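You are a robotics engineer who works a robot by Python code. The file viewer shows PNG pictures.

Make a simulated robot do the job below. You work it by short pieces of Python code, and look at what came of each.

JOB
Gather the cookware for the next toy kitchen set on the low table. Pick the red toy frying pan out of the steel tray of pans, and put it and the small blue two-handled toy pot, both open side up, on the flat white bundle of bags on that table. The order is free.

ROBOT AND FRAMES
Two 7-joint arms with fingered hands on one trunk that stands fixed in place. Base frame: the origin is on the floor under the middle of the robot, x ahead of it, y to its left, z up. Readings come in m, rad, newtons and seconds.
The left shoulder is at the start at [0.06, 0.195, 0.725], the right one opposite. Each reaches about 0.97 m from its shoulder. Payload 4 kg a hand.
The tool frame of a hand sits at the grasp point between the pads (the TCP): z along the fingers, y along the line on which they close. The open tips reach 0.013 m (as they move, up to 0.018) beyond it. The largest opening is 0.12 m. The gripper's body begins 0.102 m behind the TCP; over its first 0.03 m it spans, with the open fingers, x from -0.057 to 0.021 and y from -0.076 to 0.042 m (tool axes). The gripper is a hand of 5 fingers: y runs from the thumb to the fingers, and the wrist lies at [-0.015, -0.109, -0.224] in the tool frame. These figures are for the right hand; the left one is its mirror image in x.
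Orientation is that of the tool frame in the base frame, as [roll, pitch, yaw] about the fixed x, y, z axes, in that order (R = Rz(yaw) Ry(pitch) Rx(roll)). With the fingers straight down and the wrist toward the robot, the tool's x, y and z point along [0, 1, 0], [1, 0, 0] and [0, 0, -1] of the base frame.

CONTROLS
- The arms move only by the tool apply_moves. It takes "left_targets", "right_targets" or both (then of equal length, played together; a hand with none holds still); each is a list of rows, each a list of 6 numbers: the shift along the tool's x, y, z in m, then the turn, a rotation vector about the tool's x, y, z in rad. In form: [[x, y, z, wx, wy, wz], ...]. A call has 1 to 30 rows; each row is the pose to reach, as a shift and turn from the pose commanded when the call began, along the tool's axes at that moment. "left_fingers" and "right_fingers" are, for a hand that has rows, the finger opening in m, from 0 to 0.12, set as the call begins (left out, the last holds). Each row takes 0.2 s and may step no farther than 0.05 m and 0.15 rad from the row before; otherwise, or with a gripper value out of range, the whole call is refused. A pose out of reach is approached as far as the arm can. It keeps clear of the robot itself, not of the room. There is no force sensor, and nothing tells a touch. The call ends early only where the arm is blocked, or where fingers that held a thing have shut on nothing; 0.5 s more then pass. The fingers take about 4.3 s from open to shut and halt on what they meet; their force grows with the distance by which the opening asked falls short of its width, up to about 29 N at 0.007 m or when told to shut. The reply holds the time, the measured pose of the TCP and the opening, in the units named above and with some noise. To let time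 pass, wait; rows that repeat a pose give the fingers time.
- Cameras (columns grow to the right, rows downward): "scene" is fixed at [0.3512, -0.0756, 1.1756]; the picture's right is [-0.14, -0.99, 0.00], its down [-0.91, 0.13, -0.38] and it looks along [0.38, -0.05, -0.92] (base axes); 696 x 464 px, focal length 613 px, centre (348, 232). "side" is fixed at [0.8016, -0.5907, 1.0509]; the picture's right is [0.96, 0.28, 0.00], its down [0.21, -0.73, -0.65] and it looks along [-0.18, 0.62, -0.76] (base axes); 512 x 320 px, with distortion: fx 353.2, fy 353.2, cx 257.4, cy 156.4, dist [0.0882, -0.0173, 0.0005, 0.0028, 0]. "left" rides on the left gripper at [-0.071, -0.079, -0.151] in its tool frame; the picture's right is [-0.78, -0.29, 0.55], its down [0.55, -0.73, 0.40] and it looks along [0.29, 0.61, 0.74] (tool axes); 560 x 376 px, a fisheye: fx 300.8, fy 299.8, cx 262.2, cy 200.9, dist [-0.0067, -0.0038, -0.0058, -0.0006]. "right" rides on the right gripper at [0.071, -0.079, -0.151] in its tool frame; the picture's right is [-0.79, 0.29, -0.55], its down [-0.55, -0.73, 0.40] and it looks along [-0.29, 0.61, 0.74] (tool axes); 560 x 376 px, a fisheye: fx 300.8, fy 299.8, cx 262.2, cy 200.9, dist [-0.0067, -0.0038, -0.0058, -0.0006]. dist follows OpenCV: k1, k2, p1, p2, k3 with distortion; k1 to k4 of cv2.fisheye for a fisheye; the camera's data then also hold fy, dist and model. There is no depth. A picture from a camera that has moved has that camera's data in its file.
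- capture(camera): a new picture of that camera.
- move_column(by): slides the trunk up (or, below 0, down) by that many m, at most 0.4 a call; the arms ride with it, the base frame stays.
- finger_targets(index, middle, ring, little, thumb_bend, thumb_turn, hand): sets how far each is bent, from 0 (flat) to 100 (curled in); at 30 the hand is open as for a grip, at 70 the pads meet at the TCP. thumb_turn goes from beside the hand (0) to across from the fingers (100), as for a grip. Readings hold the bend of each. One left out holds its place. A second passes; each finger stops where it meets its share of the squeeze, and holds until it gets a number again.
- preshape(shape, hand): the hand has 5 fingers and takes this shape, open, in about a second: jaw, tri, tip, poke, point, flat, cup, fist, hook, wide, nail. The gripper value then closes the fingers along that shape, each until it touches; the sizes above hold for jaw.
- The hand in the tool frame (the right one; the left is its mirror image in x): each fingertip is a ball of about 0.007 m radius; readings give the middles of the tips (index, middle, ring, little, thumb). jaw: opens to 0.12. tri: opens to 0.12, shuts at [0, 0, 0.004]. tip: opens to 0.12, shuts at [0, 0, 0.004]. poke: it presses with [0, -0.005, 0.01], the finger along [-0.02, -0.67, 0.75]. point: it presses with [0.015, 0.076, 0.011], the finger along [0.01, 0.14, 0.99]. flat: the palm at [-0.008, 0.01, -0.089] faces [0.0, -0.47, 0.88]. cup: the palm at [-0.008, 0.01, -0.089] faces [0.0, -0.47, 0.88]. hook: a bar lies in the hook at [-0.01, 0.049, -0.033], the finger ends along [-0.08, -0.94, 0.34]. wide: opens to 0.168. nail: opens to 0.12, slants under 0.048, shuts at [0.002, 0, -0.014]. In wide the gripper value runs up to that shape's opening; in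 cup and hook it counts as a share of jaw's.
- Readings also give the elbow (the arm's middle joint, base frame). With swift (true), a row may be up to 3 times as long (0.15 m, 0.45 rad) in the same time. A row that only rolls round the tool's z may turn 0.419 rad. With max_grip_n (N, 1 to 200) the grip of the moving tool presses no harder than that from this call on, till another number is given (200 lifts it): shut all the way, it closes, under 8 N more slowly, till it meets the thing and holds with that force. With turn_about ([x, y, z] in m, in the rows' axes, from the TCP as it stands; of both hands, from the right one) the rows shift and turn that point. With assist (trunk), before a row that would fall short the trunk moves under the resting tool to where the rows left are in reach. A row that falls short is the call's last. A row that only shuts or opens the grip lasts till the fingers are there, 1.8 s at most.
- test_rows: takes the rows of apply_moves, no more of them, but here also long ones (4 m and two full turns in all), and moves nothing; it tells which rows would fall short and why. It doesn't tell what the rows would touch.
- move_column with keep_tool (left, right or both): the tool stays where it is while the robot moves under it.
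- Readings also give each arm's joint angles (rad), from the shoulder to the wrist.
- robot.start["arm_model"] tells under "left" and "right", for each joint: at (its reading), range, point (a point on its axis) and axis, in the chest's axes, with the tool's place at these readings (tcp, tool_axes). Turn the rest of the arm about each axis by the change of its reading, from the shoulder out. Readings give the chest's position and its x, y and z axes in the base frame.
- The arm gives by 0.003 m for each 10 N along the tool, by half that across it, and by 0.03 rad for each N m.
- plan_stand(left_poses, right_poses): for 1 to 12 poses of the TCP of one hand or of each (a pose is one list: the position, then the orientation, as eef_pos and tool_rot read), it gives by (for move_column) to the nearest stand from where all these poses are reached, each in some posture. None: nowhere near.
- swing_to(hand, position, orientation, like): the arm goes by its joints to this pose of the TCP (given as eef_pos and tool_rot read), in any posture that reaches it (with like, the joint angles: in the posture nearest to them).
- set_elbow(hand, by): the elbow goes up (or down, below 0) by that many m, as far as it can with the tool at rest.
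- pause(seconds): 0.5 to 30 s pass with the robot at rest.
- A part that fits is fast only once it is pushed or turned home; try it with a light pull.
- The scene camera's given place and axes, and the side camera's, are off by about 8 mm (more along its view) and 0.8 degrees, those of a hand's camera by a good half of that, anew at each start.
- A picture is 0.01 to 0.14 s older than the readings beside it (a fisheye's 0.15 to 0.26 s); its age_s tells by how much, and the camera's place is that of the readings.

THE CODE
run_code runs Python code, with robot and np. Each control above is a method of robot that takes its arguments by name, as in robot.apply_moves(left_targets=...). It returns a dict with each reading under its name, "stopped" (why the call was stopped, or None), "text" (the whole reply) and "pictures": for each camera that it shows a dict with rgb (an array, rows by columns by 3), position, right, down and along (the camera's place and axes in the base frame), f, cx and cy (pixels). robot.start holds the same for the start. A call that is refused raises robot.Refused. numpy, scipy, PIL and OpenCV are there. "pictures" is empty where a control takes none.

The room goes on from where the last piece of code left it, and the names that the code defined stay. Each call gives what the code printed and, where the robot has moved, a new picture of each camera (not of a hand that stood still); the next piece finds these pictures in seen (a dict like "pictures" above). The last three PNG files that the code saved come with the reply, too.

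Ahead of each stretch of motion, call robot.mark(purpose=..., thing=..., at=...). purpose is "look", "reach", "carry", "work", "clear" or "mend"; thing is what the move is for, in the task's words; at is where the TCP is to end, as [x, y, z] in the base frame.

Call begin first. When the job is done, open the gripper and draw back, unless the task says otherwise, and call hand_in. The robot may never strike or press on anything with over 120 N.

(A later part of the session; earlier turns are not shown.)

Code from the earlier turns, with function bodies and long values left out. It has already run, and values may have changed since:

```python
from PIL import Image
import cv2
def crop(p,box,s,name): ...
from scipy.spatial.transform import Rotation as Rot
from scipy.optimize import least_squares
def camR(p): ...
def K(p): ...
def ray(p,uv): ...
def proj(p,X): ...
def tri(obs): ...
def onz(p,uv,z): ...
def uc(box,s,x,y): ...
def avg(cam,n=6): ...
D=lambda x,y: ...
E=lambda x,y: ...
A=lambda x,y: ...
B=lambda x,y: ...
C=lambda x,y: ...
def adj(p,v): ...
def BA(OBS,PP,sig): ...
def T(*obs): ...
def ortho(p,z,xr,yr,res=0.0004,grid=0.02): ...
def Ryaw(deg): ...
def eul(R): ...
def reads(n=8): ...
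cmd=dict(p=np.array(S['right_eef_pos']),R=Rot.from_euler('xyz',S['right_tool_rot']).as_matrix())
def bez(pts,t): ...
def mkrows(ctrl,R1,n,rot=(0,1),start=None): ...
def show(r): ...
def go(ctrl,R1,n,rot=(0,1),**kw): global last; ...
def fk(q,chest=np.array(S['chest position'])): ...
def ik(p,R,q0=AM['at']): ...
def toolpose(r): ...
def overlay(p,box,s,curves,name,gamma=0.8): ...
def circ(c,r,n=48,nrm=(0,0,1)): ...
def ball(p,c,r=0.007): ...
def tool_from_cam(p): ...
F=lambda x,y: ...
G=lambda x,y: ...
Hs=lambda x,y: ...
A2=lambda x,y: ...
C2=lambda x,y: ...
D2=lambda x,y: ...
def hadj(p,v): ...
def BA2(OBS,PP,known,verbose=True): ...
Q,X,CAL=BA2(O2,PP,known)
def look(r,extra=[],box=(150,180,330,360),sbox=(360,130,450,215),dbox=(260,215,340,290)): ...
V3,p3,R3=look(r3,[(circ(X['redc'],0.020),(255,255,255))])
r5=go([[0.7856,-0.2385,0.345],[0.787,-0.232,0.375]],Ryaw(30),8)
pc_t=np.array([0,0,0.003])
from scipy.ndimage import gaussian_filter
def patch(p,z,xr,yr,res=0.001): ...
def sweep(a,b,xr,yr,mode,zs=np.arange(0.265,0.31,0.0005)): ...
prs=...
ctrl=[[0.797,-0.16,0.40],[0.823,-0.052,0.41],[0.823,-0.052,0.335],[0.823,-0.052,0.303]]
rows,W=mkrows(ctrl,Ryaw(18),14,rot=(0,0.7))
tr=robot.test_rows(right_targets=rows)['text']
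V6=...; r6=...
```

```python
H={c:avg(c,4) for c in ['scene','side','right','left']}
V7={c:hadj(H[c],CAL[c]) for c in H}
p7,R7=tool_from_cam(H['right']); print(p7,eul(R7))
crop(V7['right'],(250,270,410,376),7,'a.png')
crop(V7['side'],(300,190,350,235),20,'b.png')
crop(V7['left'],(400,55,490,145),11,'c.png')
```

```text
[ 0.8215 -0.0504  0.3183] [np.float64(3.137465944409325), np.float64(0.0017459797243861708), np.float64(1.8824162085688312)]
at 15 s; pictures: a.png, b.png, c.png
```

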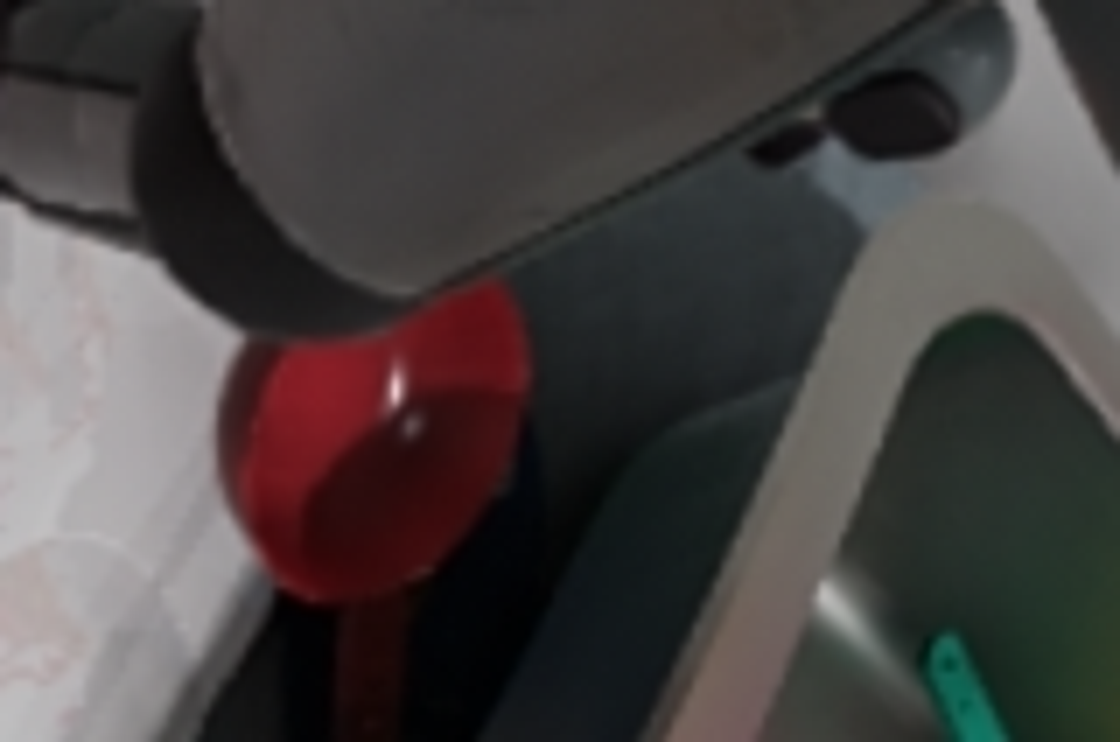

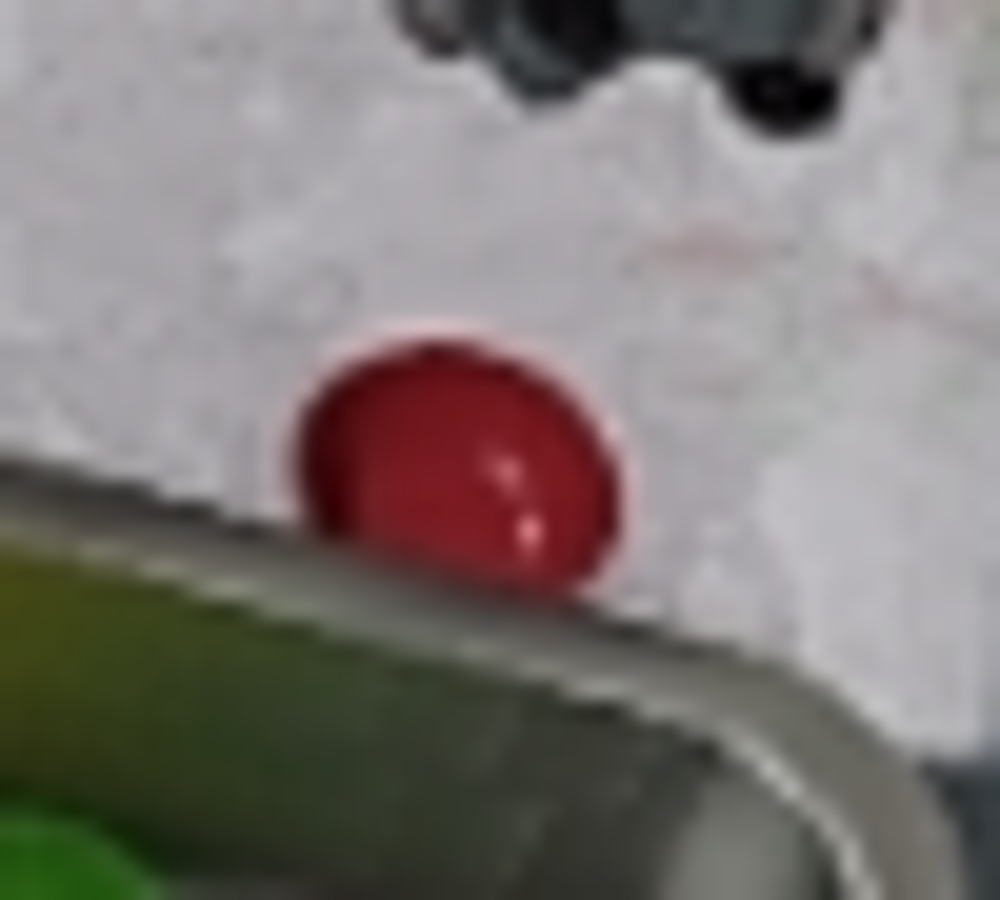

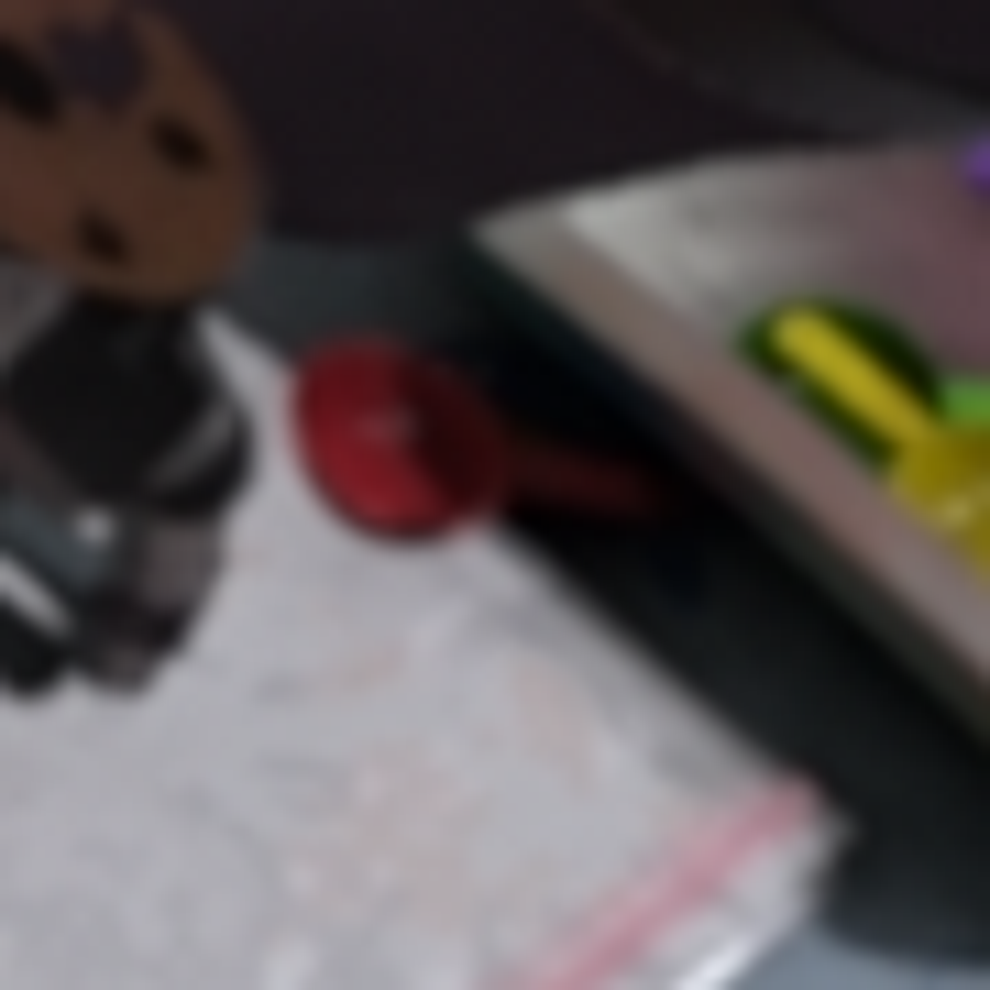

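```python
def fitcirc(views,c0,r=None):
    def un(x):
        n=np.array([x[3],x[4],1.]); return x[:3],n/np.linalg.norm(n),(r or x[5])
    def res(x):
        c,n,rr=un(x); out=[]
        for p,pts,w in views:
            uv=proj(p,circ(c,rr,360,n)); tg=np.roll(uv,-1,0)-np.roll(uv,1,0); tg/=np.linalg.norm(tg,axis=1)[:,None]
            for q in pts:
                i=np.argmin(np.linalg.norm(uv-q,axis=1)); d=np.array(q)-uv[i]; out.append(w*(d[0]*tg[i,1]-d[1]*tg[i,0]))
        return np.array(out+[(x[5]-0.0195)*10])
    s=least_squares(res,np.r_[c0,0.01,0.01,0.0195],x_scale=[.001]*3+[.05]*2+[.001],diff_step=1e-4)
    c,n,rr=un(s.x); print('c',c,'n',n,'r',round(rr,4),'tilt',np.degrees(np.arccos(n[2])).round(1),'toward',np.degrees(np.arctan2(n[1],n[0])).round(),'rms',np.sqrt(np.mean(s.fun**2)).round(2)); return c,n,rr
U=lambda box,s,pts:[uc(box,s,*q) for q in pts]
vr=(V7['right'],U((250,270),7,[(500,280),(522,320),(530,370),(520,430),(500,485),(465,535),(430,570),(380,592),(320,603),(285,590),(255,540),(240,480),(245,430),(262,385),(285,347)]),1)
vs=(V7['side'],U((300,190),20,[(325,537),(303,500),(295,460),(308,415),(345,375),(390,350),(440,340),(495,350),(550,383),(595,435),(618,490),(615,545),(585,590)]),2)
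vl=(V7['left'],U((400,55),11,[(297,400),(312,358),(360,340),(420,352),(470,390),(503,440),(505,490),(470,520),(410,522),(360,505),(315,460)]),1)
pc,pn,pr=fitcirc([vr,vs,vl],[0.835,-0.125,0.30])
fitcirc([vr,vs],[0.835,-0.125,0.30]); fitcirc([vr],pc,0.0198)
def onplane(p,uv,c,n):
    o,d=ray(p,uv); return o+d*((c-o)@n)/(d@n)
print('handle root',onplane(V7['right'],uc((250,270),7,375,600),pc,pn),'edge',onplane(V7['right'],uc((250,270),7,370,738),pc,pn),'tip',onplane(V7['left'],uc((400,55),11,665,497),pc,pn))
print('tray foot',onz(V7['right'],uc((250,270),7,480,735),0.283),onz(V7['right'],uc((250,270),7,620,480),0.283))
for z in (0.335,0.34,0.345):
    print(z,'tray rim',onz(V7['right'],uc((250,270),7,645,738),z),onz(V7['right'],uc((250,270),7,830,310),z),onz(V7['side'],uc((300,190),20,100,483),z),onz(V7['side'],uc((300,190),20,650,615),z))
cv=[(circ(pc,pr,48,pn),(255,255,255))]
overlay(V7['right'],(250,270,410,376),7,cv,'a.png',0.5);overlay(V7['side'],(300,190,350,235),15,cv,'b.png');overlay(V7['left'],(400,55,490,145),9,cv,'c.png',0.5);
```

```text
c [ 0.8261 -0.1206  0.3034] n [-0.2363 -0.2876  0.9281] r 0.0203 tilt 21.9 toward -129.0 rms 1.25
c [ 0.8262 -0.1204  0.3033] n [-0.2238 -0.2804  0.9334] r 0.0204 tilt 21.0 toward -129.0 rms 1.31
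c [ 0.824  -0.1203  0.3043] n [-0.2695 -0.2879  0.919 ] r 0.0198 tilt 23.2 toward -133.0 rms 0.27
handle root [ 0.8125 -0.135   0.2955] edge [ 0.8026 -0.1484  0.2888] tip [ 0.7987 -0.1577  0.2849]
tray foot [ 0.8145 -0.1668  0.283 ] [ 0.8547 -0.1684  0.283 ]
0.335 tray rim [ 0.7997 -0.1423  0.335 ] [ 0.8522 -0.1423  0.335 ] [ 0.7866 -0.1484  0.335 ] [ 0.8504 -0.1478  0.335 ]
0.34 tray rim [ 0.7968 -0.1376  0.34  ] [ 0.8474 -0.1375  0.34  ] [ 0.7867 -0.1516  0.34  ] [ 0.8501 -0.1509  0.34  ]
0.345 tray rim [ 0.794  -0.1328  0.345 ] [ 0.8427 -0.1328  0.345 ] [ 0.7868 -0.1547  0.345 ] [ 0.8497 -0.154   0.345 ]
at 15 s; pictures: a.png, b.png, c.png
```

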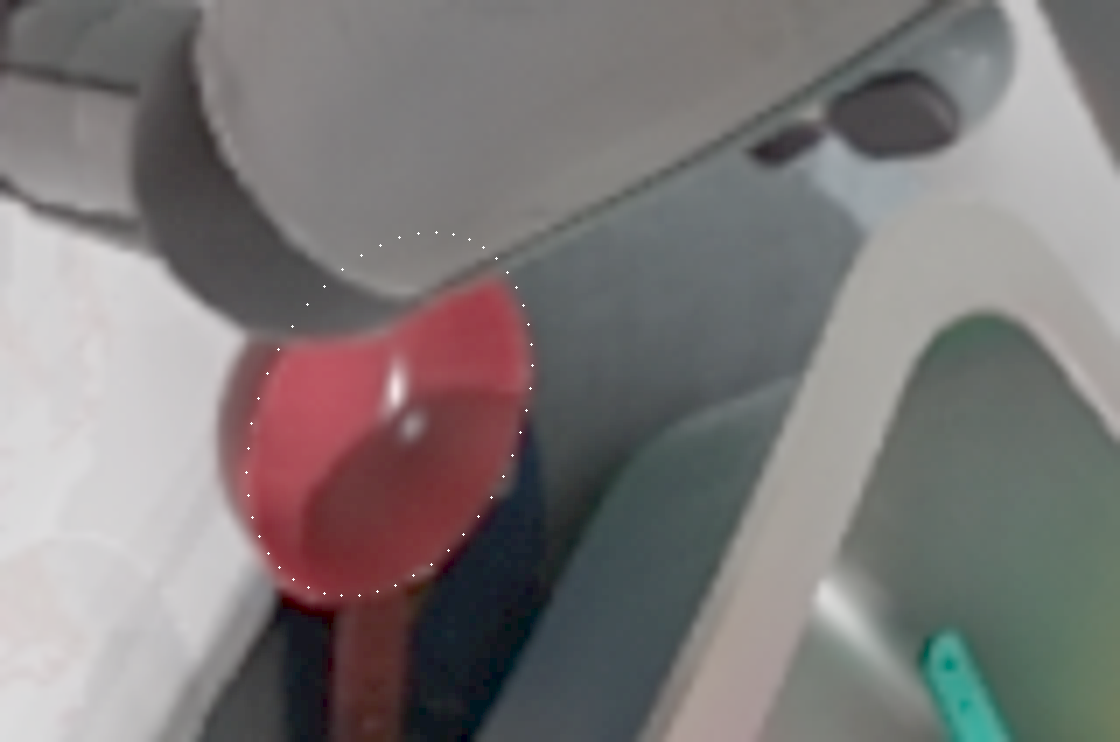

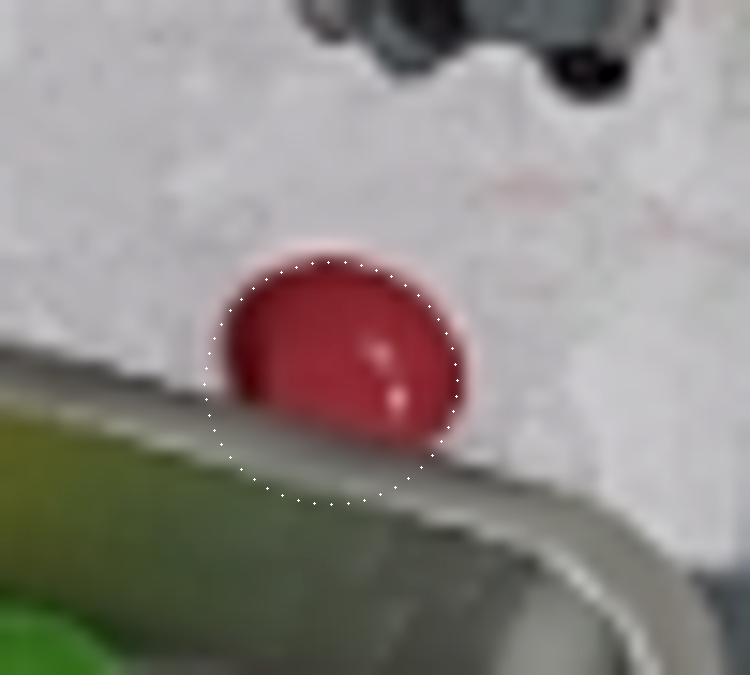

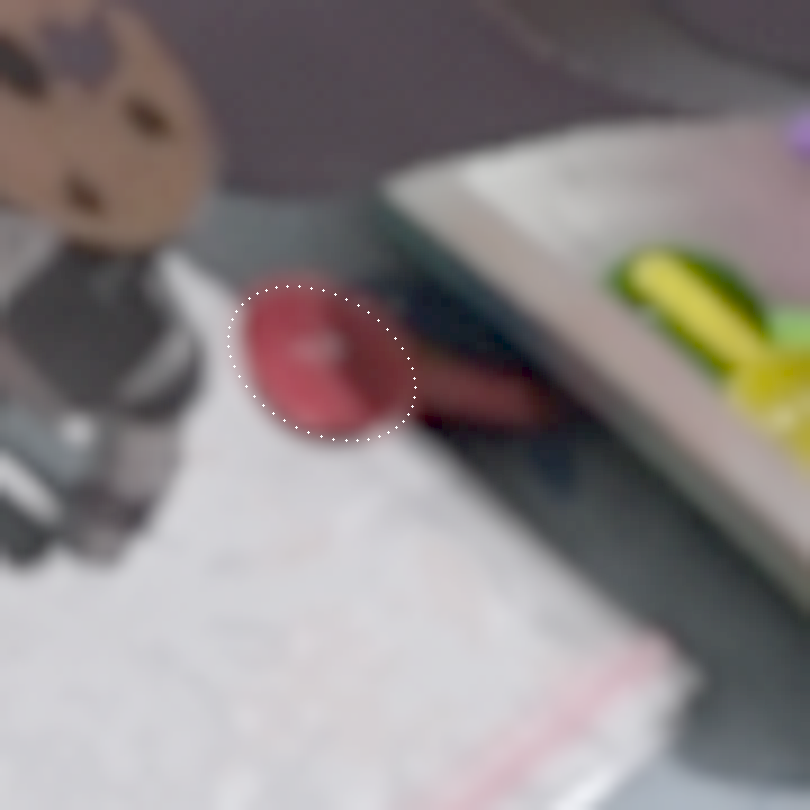

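```python
cmd['p']=np.array([0.8208,-0.0505,0.3185]); cmd['R']=Rot.from_euler('xyz',[3.139,0.001,1.882]).as_matrix()
def Rl(yaw,lean,fw=0): return Ryaw(yaw)@Rot.from_euler('y',-lean,degrees=True).as_matrix()@Rot.from_euler('x',-fw,degrees=True).as_matrix()
print(Rl(35,12)[:,2],Rl(35,0,10)[:,2])
for yaw,lean in [(35,12),(30,12),(30,15),(35,15),(40,15),(25,12)]:
    Rg=Rl(yaw,lean); a=np.radians(yaw); g=np.array([pc[0]+0.0184*np.cos(a),pc[1]+0.0184*np.sin(a),0.307])
    rows,W=mkrows([[0.825,-0.06,0.345],g+[0,0,0.05],g],Rg,12)
    print(yaw,lean,g,robot.test_rows(right_targets=rows)['text'],ik(g,Rg,r6['right_joint angles']))
for n,ob in dict(k1=[(V6['side'],uc((275,160),11,715,385)),(V7['right'],uc((250,270),7,785,145))],k2=[(V7['side'],uc((300,190),20,783,98)),(V7['right'],uc((250,270),7,890,115))],k3=[(V7['side'],uc((300,190),20,783,98)),(V7['right'],uc((250,270),7,785,145))]).items():
    Xk,e=tri(ob); print(n,R7.T@(Xk-p7),e)
crop(V7['side'],(285,130,375,230),10,'a.png',)
overlay(V7['left'],(340,0,500,150),6,[],'b.png',0.6);
```

```text
[ 0.1193 -0.1703 -0.9781] [ 0.1422  0.0996 -0.9848]
max step 0.01 0.041
35 12 [ 0.8412 -0.1101  0.307 ] every row is in reach
right fingertips at the last pose, as now bent (base frame): [[0.838, -0.103, 0.301], [0.848, -0.116, 0.305], [0.838, -0.124, 0.379], [0.843, -0.134, 0.389], [0.837, -0.114, 0.304]] (array([-0.0628,  1.5955, -0.0136,  0.5879, -0.2891,  0.3479, -0.4859]), np.float64(1.7090650049576497e-06))
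max step 0.0103 0.034
30 12 [ 0.842  -0.1114  0.307 ] every row is in reach
right fingertips at the last pose, as now bent (base frame): [[0.84, -0.104, 0.301], [0.848, -0.118, 0.305], [0.837, -0.125, 0.379], [0.842, -0.136, 0.389], [0.837, -0.115, 0.304]] (array([-0.1076,  1.6045, -0.1299,  0.6025, -0.2701,  0.3169, -0.3267]), np.float64(1.2201872107670292e-06))
max step 0.0103 0.038
30 15 [ 0.842  -0.1114  0.307 ] every row is in reach
right fingertips at the last pose, as now bent (base frame): [[0.84, -0.104, 0.301], [0.848, -0.118, 0.305], [0.835, -0.122, 0.38], [0.84, -0.132, 0.39], [0.837, -0.116, 0.304]] (array([-0.1558,  1.5987, -0.2311,  0.6642, -0.2684,  0.253 , -0.2568]), np.float64(5.502405064011717e-07))
max step 0.01 0.045
35 15 [ 0.8412 -0.1101  0.307 ] every row is in reach
right fingertips at the last pose, as now bent (base frame): [[0.838, -0.103, 0.301], [0.848, -0.116, 0.305], [0.835, -0.121, 0.38], [0.841, -0.13, 0.39], [0.837, -0.114, 0.304]] (array([-0.1048,  1.575 , -0.1058,  0.6716, -0.3054,  0.2654, -0.4085]), np.float64(8.4586317212494e-07))
max step 0.0098 0.053
40 15 [ 0.8402 -0.1088  0.307 ] every row is in reach
right fingertips at the last pose, as now bent (base frame): [[0.837, -0.102, 0.301], [0.847, -0.114, 0.305], [0.835, -0.12, 0.38], [0.842, -0.129, 0.39], [0.836, -0.113, 0.304]] (array([-0.053 ,  1.5629,  0.0176,  0.6641, -0.3321,  0.2967, -0.5666]), np.float64(1.2621553962896952e-06))
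max step 0.0105 0.028
25 12 [ 0.8428 -0.1129  0.307 ] every row is in reach
right fingertips at the last pose, as now bent (base frame): [[0.841, -0.105, 0.301], [0.848, -0.12, 0.305], [0.837, -0.126, 0.379], [0.841, -0.137, 0.389], [0.838, -0.116, 0.304]] (array([-0.1516,  1.6246, -0.247 ,  0.6016, -0.245 ,  0.3042, -0.1713]), np.float64(9.249325779014873e-07))
k1 [-0.0562  0.0083 -0.0458] [array([-4.4,  2. ]), array([  5.2, -17.8])]
k2 [-0.0597  0.0073 -0.0535] [array([-3.2,  1.6]), array([  3.6, -13. ])]
k3 [-0.0556  0.0071 -0.0461] [array([-4.1,  1.9]), array([  4.8, -16.6])]
at 15 s; pictures: scene, side, a.png, b.png
```

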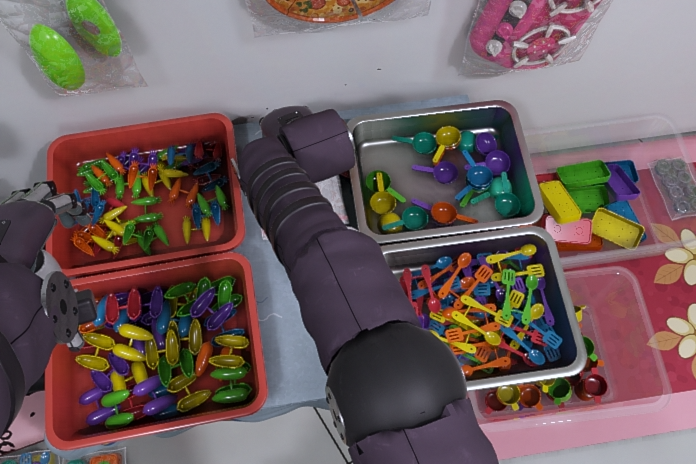

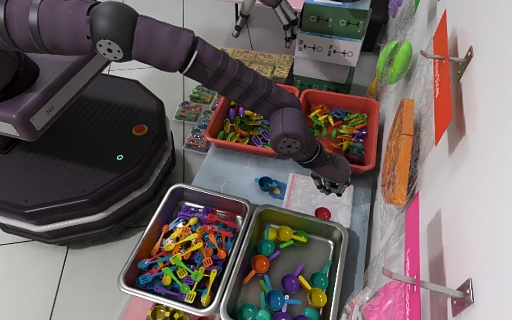

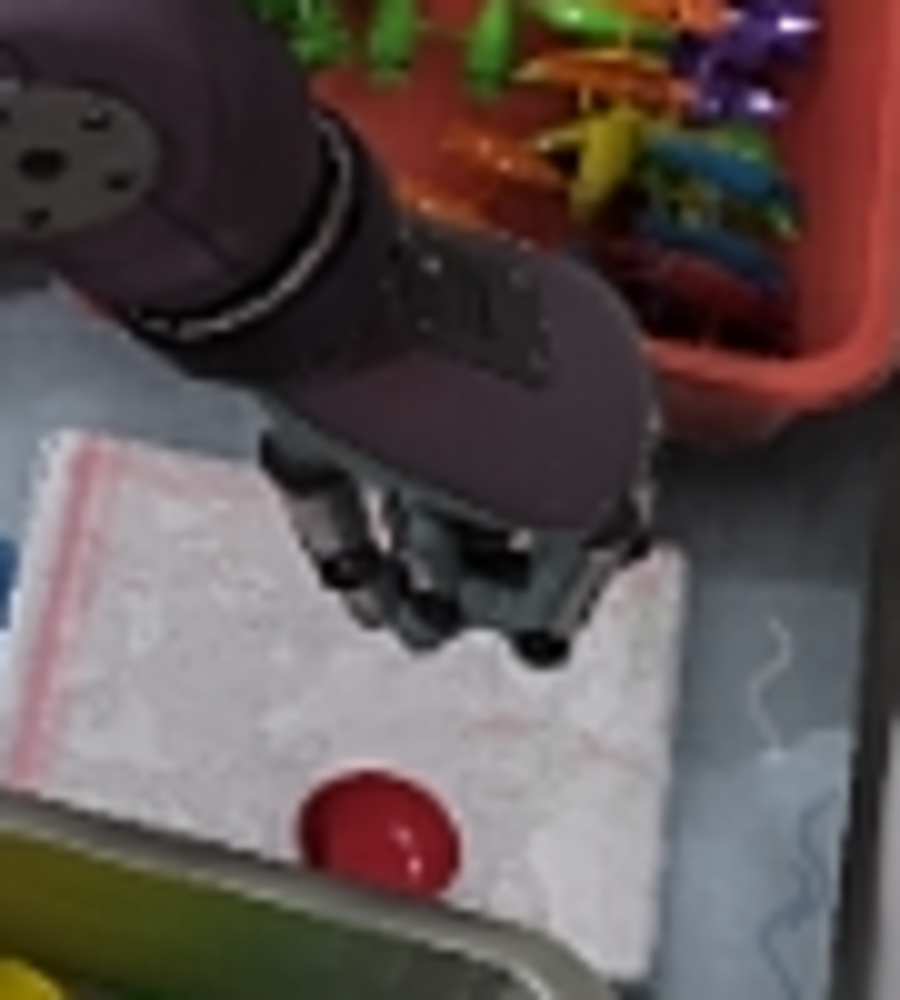

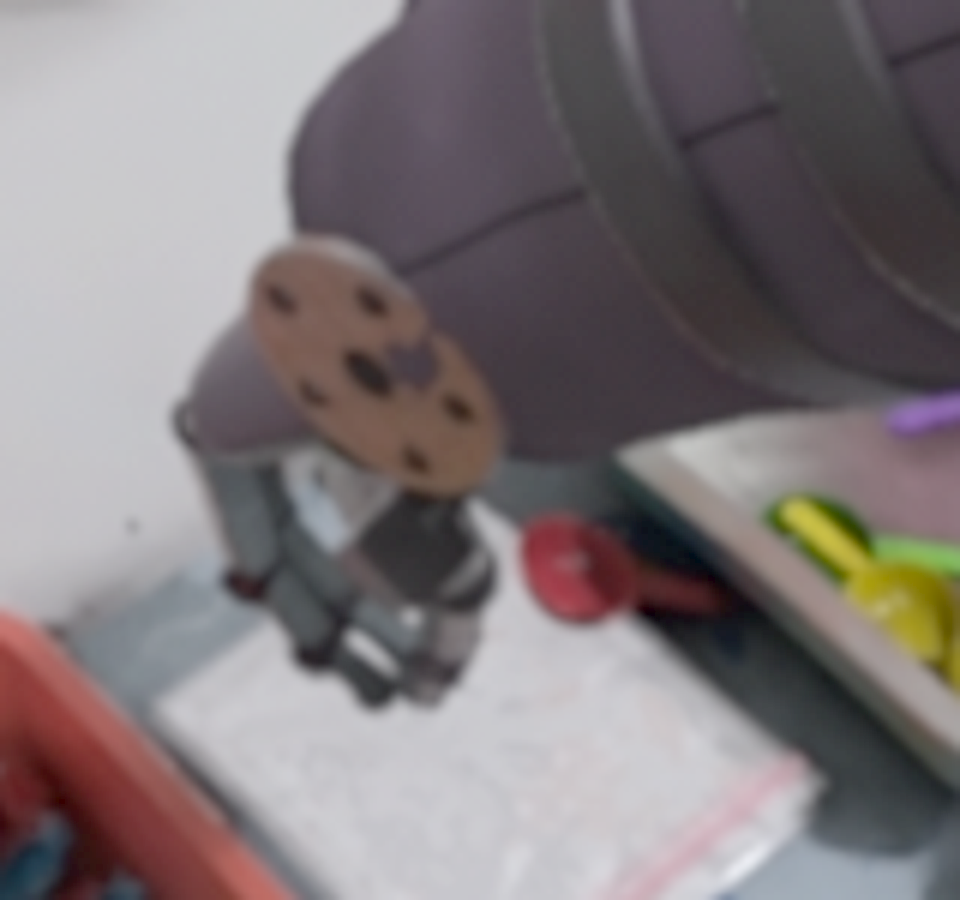

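```python
robot.mark(purpose='mend',thing='red toy frying pan',at=[0.841,-0.110,0.307])
Rg=Rl(35,12)
r8=go([[0.824,-0.062,0.338],[0.840,-0.106,0.346],[0.841,-0.110,0.329]],Rg,9,right_fingers=0.014)
V8,p8,R8=look(r8,cv,box=(160,190,320,350),sbox=(285,115,375,205),dbox=(290,170,360,235))
L8=hadj(avg('left',3),CAL['left']); tp=p8+np.array(r8['right_fingertips'])@R8.T
overlay(L8,(390,45,490,145),9,cv+[(ball(L8,tp[i]),(0,255,255)) for i in (0,1,4)],'b.png',0.6);
```

```text
max step 0.0126 0.055
t 17.5 stopped None
right_eef_pos [0.8395, -0.1094, 0.3275]
right_tool_rot [3.14, 0.207, 2.183]
right_width 0.0133
right_bend [65.0, 65.0, 95.0, 96.0, 65.0, 100.0]
right_fingertips [[0.0092, 0.0137, 0.0054], [-0.0082, 0.0141, 0.005], [-0.0241, -0.0096, -0.0655], [-0.0374, -0.0112, -0.073], [-0.0003, -0.014, 0.0046]]
right_elbow [0.4147, -0.1616, 0.7231]
chest position [0.0012, -0.0005, 0.7245]
tool(cam) [ 0.8423 -0.1102  0.3286] [3.1408 0.2095 2.1845]
at 17 s; pictures: scene, right, side, a.png, c.png, b.png
```

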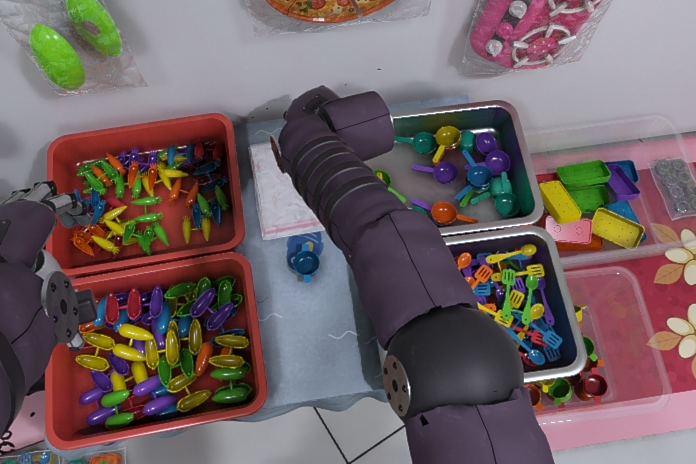

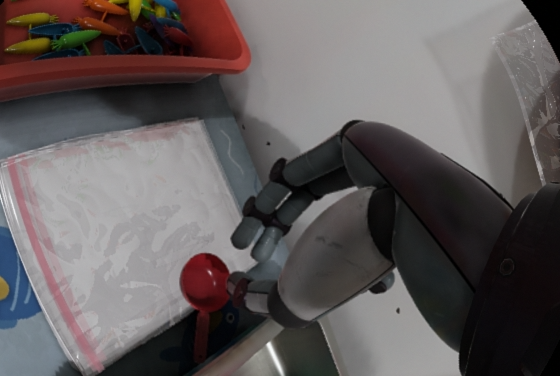

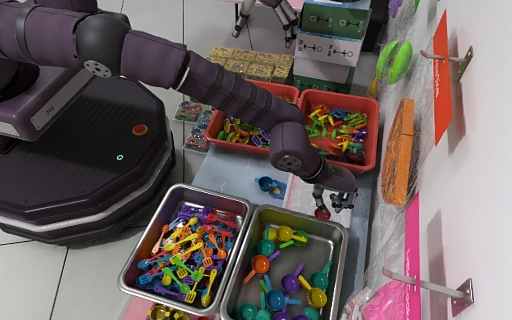

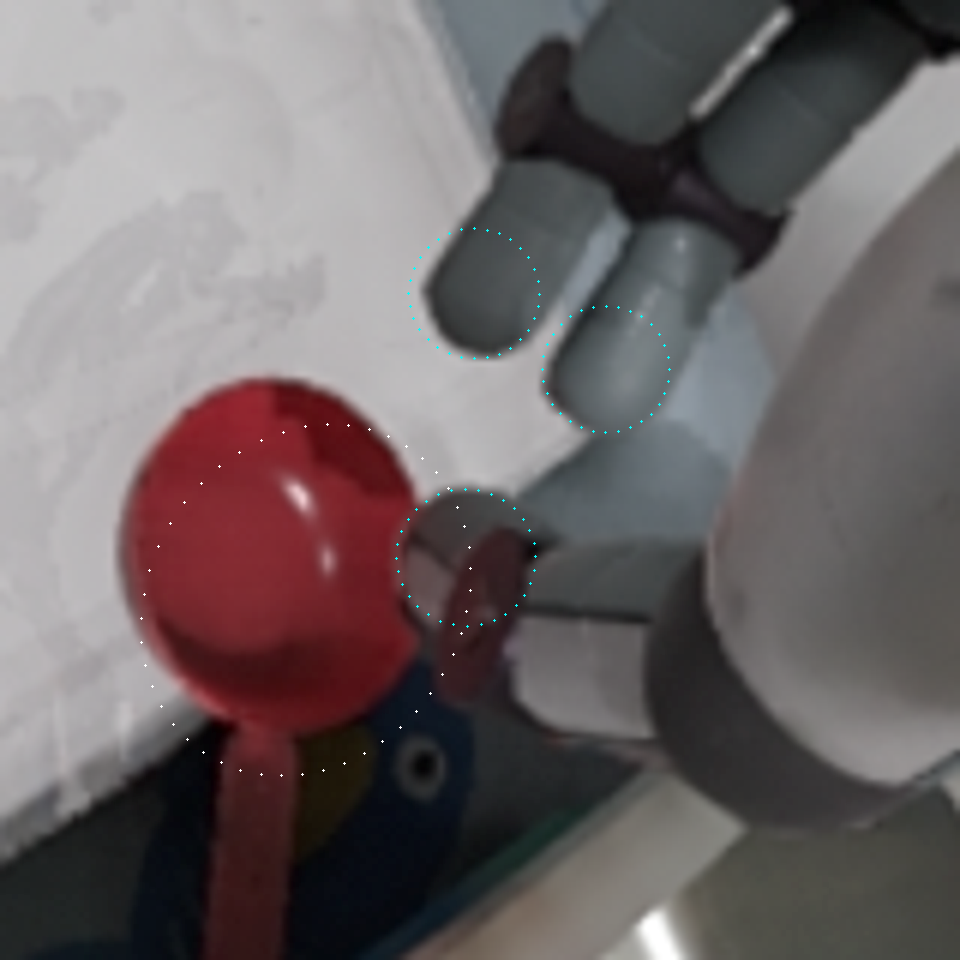

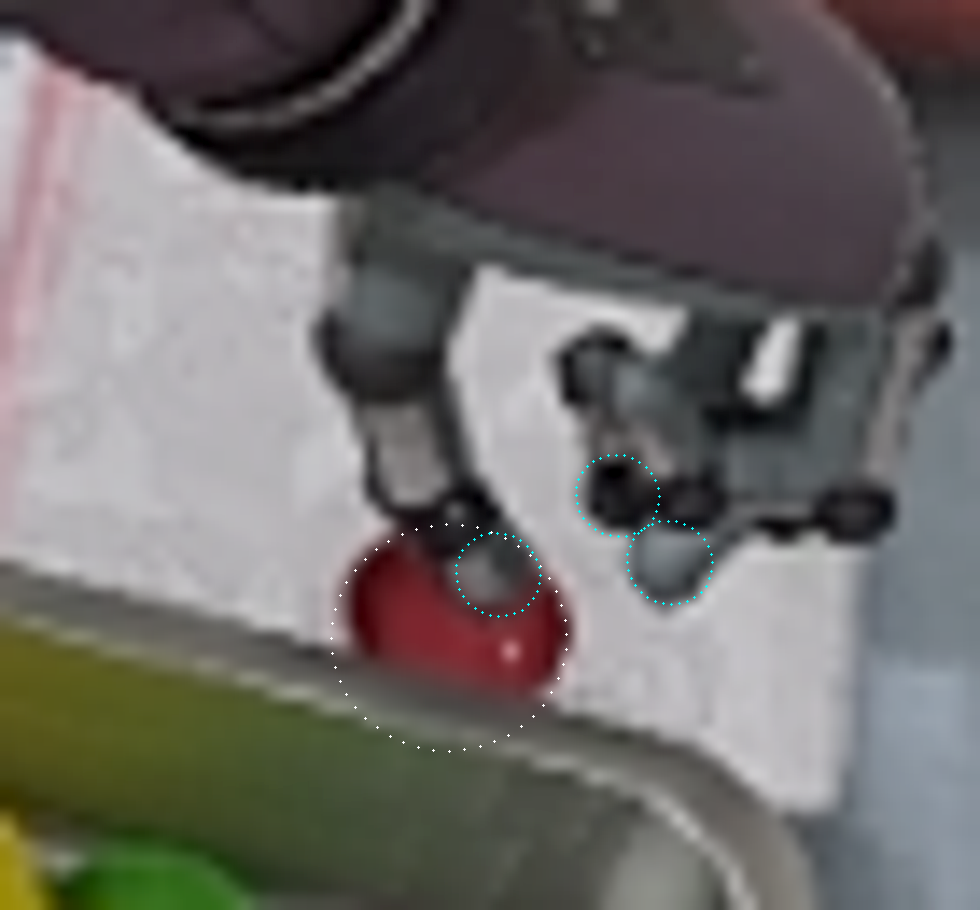

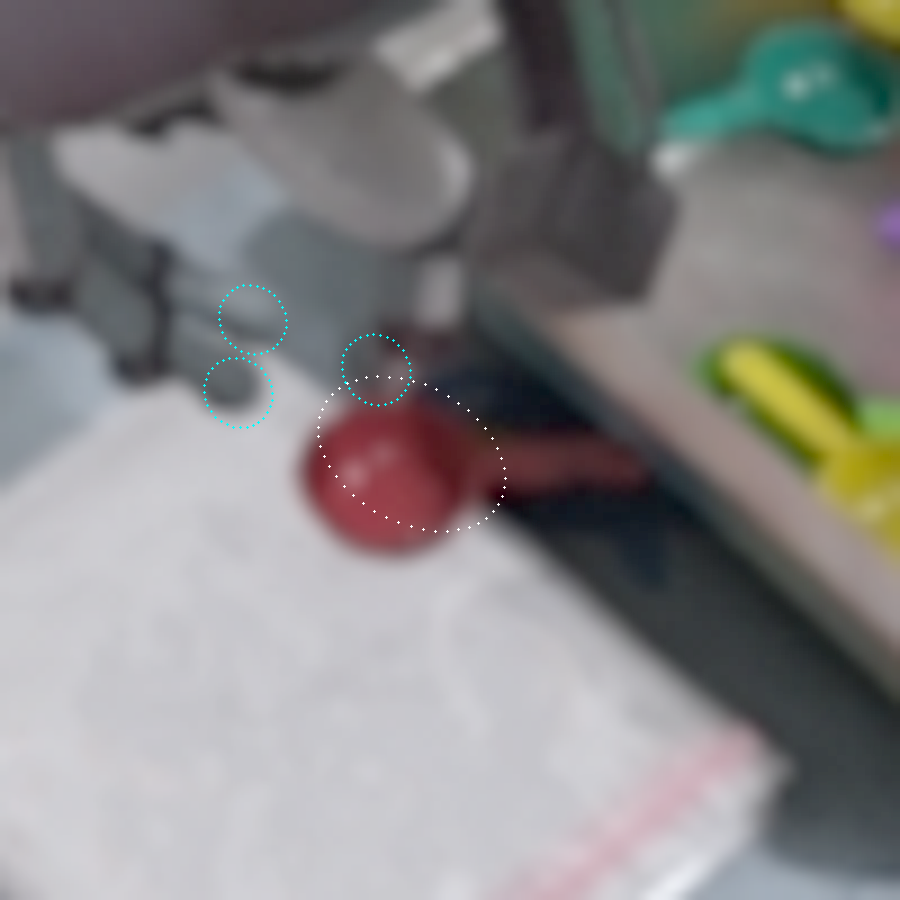

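```python
import time
def redmask(p,box):
    I=p['rgb'][box[1]:box[3],box[0]:box[2]].astype(float)
    m=(I[...,0]>1.7*I[...,1])&(I[...,0]>50); ys,xs=np.nonzero(m); return len(xs),round(xs.mean()+box[0],1),round(ys.mean()+box[1],1)
ims=[]
for i in range(8):
    c=robot.capture(camera='right'); p=c['pictures']['right']; print(c['taken'],redmask(p,(165,240,228,376))); ims.append(p['rgb'][236:376,160:250]); time.sleep(0.17)
im=np.vstack([np.hstack(ims[:4]),np.hstack(ims[4:])]); crop((255*(im/255.)**0.6).astype(np.uint8),(0,0,360,280),3,'a.png')
```

```text
(2251, np.float64(205.0), np.float64(283.4))
 (2198, np.float64(205.0), np.float64(282.8))
 (2157, np.float64(205.0), np.float64(282.4))
 (2178, np.float64(205.1), np.float64(282.6))
 (2180, np.float64(205.0), np.float64(282.6))
 (2219, np.float64(205.0), np.float64(283.0))
 (2324, np.float64(204.9), np.float64(284.1))
 (2163, np.float64(205.0), np.float64(282.4))
at 17 s; pictures: a.png
```

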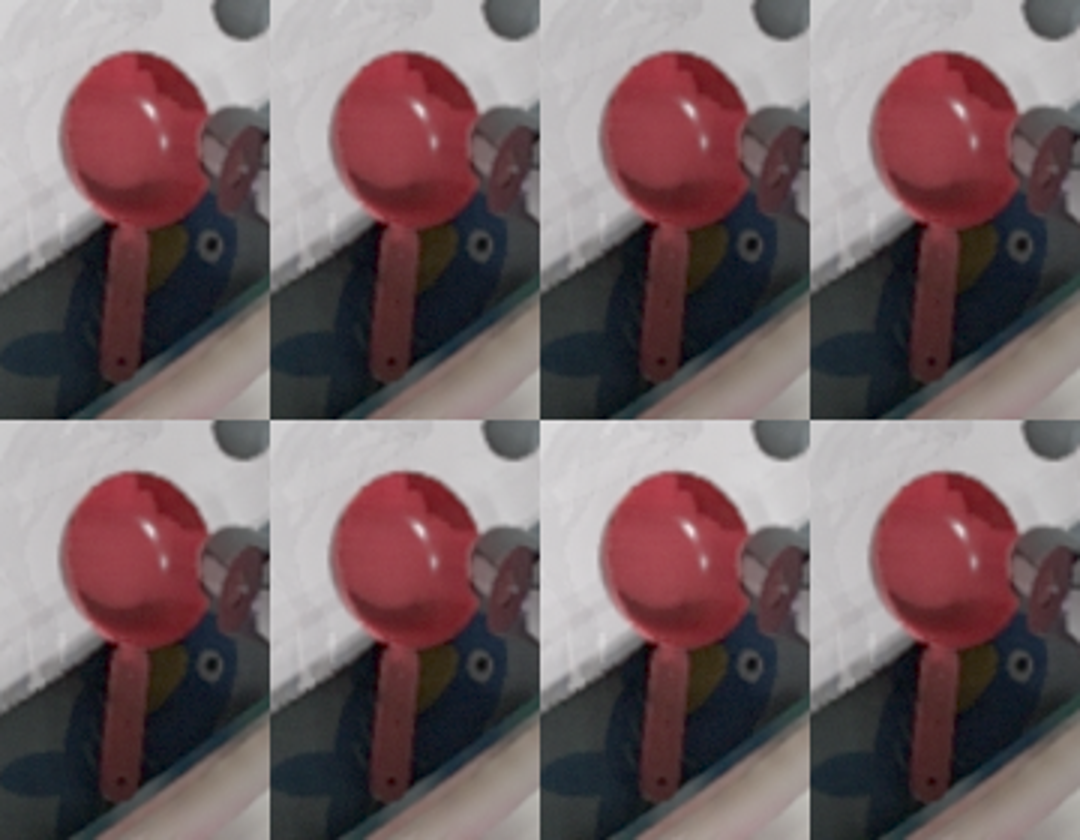

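```python
H={c:avg(c,4) for c in ['side','right','left']}
V8={c:hadj(H[c],CAL[c]) for c in H}; p8,R8=tool_from_cam(H['right']); print(p8)
vr=(V8['right'],U((160,190),6,[(272,378),(330,392),(380,432),(412,490),(416,640),(385,692),(340,724),(290,735),(215,715),(165,665),(135,600),(128,540),(148,470),(190,412),(232,386)]),1)
vs=(V8['side'],U((290,170),14,[(360,648),(347,605),(362,560),(395,535),(545,580),(570,625),(565,670),(540,695)]),2)
vl=(V8['left'],U((390,45),9,[(300,470),(320,422),(375,400),(435,415),(473,460),(465,520),(400,555),(335,532)]),1)
pc,pn,pr=fitcirc([vr,vs,vl],[0.828,-0.115,0.302]); fitcirc([vr,vs],pc); fitcirc([vr],pc,0.0200)
print('hole',onplane(V8['right'],uc((160,236),3,121,362),pc,np.array([0,0,1.])))
print('bundle edge',onz(V8['right'],uc((160,190),6,100,795),0.285),onz(V8['right'],uc((160,190),6,560,455),0.285))
print('pan in tool',R8.T@(pc-p8))
cv=[(circ(pc,pr,48,pn),(255,255,255))]
overlay(V8['right'],(160,226,290,376),6,cv,'a.png',0.6);overlay(V8['side'],(300,190,350,235),15,cv,'b.png');overlay(V8['left'],(400,55,490,145),9,cv,'c.png',0.5);
```

```text
[ 0.8423 -0.1102  0.3286]
c [ 0.8274 -0.1152  0.3004] n [-0.0282 -0.0078  0.9996] r 0.0196 tilt 1.7 toward -165.0 rms 0.44
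c [ 0.8273 -0.1152  0.3006] n [-0.0176 -0.0097  0.9998] r 0.0196 tilt 1.2 toward -151.0 rms 0.39
c [ 0.8287 -0.1157  0.2985] n [-0.0133 -0.0323  0.9994] r 0.02 tilt 2.0 toward -112.0 rms 0.19
hole [ 0.7982 -0.1547  0.3004]
bundle edge [ 0.8015 -0.1317  0.285 ] [ 0.8849 -0.1255  0.285 ]
pan in tool [ 0.0103 -0.0151  0.0266]
at 17 s; pictures: a.png, b.png, c.png
```

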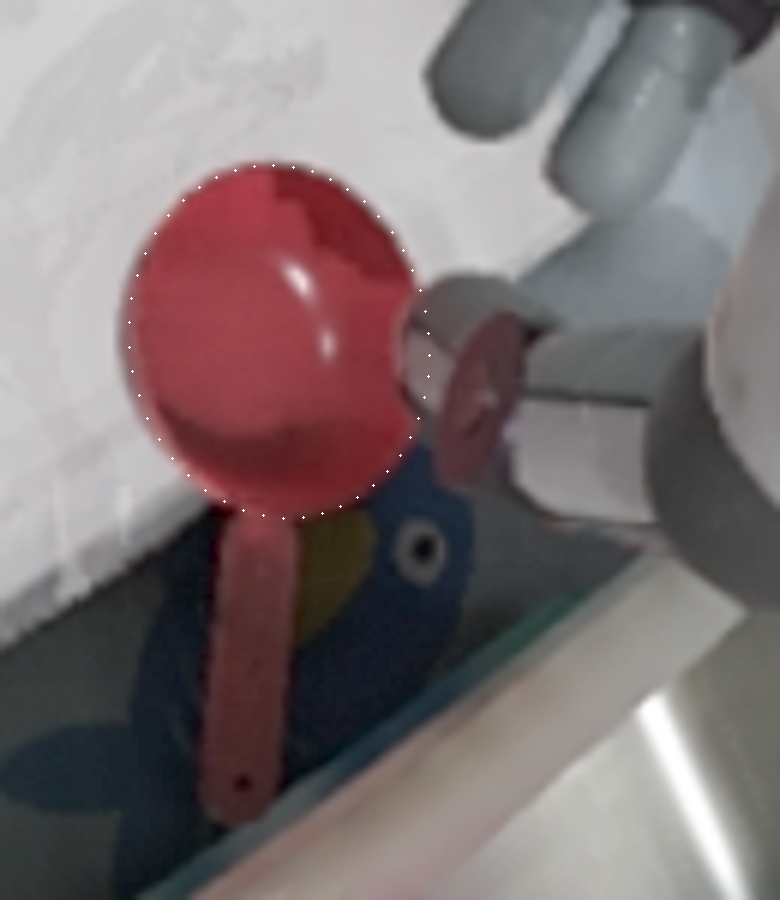

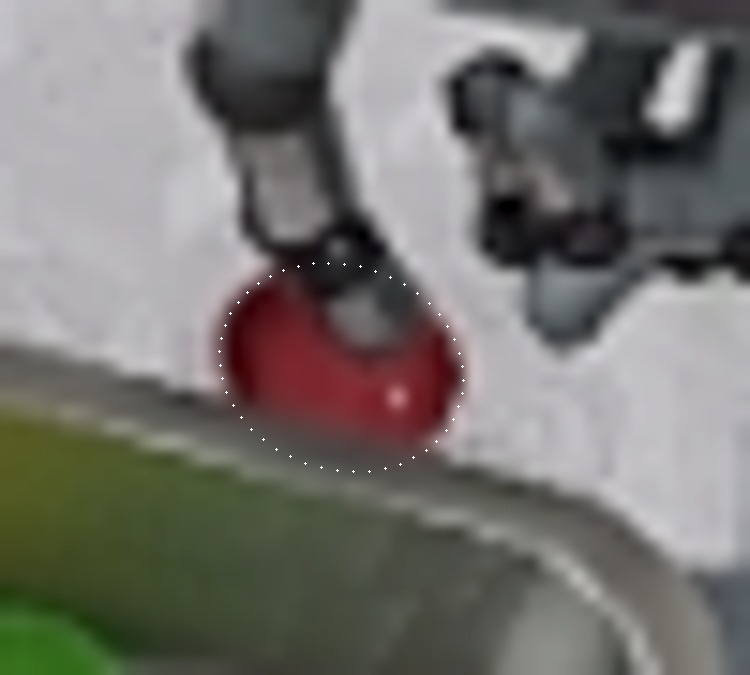

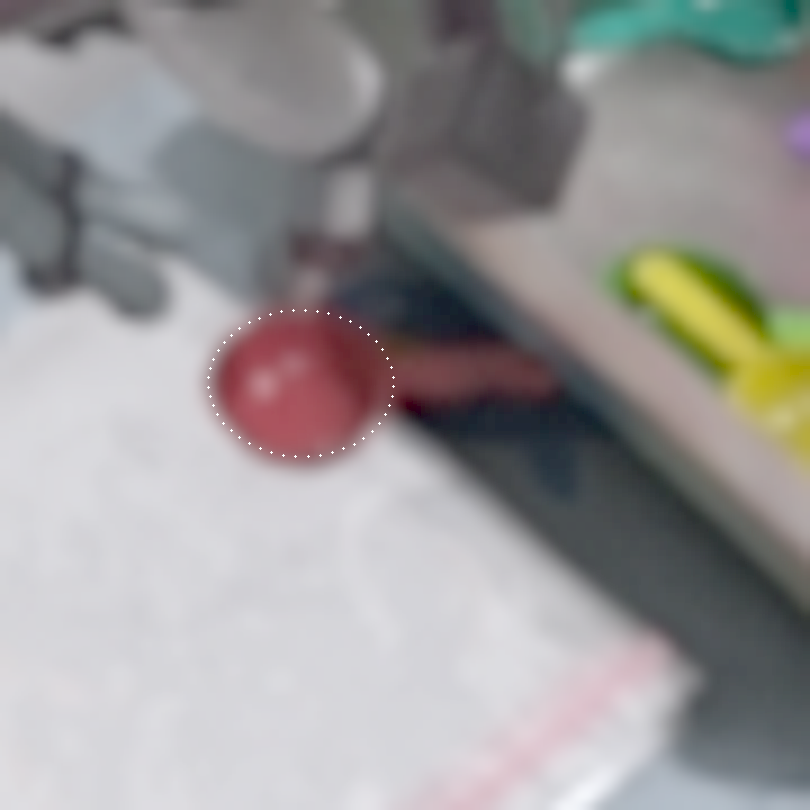

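```python
Rg=Rl(35,12,6); FT8=np.array(r8['right_fingertips']); th=FT8[4]
g1=np.array([0.8275,-0.111,0.2975])-Rg@th
Rg2=Rl(35,12,6); g2=np.array([0.827,-0.049,0.2978])-Rg2@th
print(g1,g1+FT8@Rg.T,g2)
rows,W=mkrows([g1,g2],Rg2,10); tr=robot.test_rows(right_targets=rows)['text']; print(tr)
assert tr.startswith('every')
robot.mark(purpose='mend',thing='red toy frying pan',at=[float(v) for v in g2])
r9=go([g1+[0,0,0.012],g1],Rg,6,rot=(0,0.7))
V9,p9,R9=look(r9,cv,box=(160,190,320,350),sbox=(285,115,375,205),dbox=(290,170,360,235))
L9=hadj(avg('left',3),CAL['left']); tp=p9+np.array(r9['right_fingertips'])@R9.T; print(tp)
overlay(L9,(390,45,490,145),9,cv+[(ball(L9,tp[i]),(0,255,255)) for i in (0,1,4)],'b.png',0.6);
```

```text
[ 0.8376 -0.102   0.3033] [[ 0.8446 -0.0872  0.2976]
 [ 0.8546 -0.1008  0.3016]
 [ 0.8301 -0.1198  0.3711]
 [ 0.8347 -0.1306  0.381 ]
 [ 0.8275 -0.111   0.2975]] [ 0.8371 -0.04    0.3036]
max step 0.0118 0.014
every row is in reach
right fingertips at the last pose, as now bent (base frame): [[0.843, -0.026, 0.298], [0.853, -0.04, 0.302], [0.828, -0.059, 0.372], [0.833, -0.069, 0.381], [0.826, -0.05, 0.298]]
max step 0.0062 0.033
t 19.1 stopped None
right_eef_pos [0.8372, -0.1036, 0.3036]
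right_tool_rot [3.039, 0.207, 2.183]
right_width 0.0134
right_bend [65.0, 65.0, 95.0, 96.0, 65.0, 100.0]
right_fingertips [[0.0092, 0.0137, 0.0054], [-0.0082, 0.0141, 0.005], [-0.0241, -0.0096, -0.0655], [-0.0374, -0.0112, -0.073], [-0.0003, -0.014, 0.0046]]
right_elbow [0.411, -0.1779, 0.7221]
chest position [0.0012, -0.0005, 0.7245]
tool(cam) [ 0.8372 -0.1033  0.3048] [3.0381 0.2083 2.1834]
[[ 0.8441 -0.0884  0.299 ]
 [ 0.8542 -0.1021  0.303 ]
 [ 0.8298 -0.1211  0.3725]
 [ 0.8345 -0.1319  0.3824]
 [ 0.8271 -0.1123  0.299 ]]
at 19 s; pictures: scene, right, side, a.png, c.png, b.png
```

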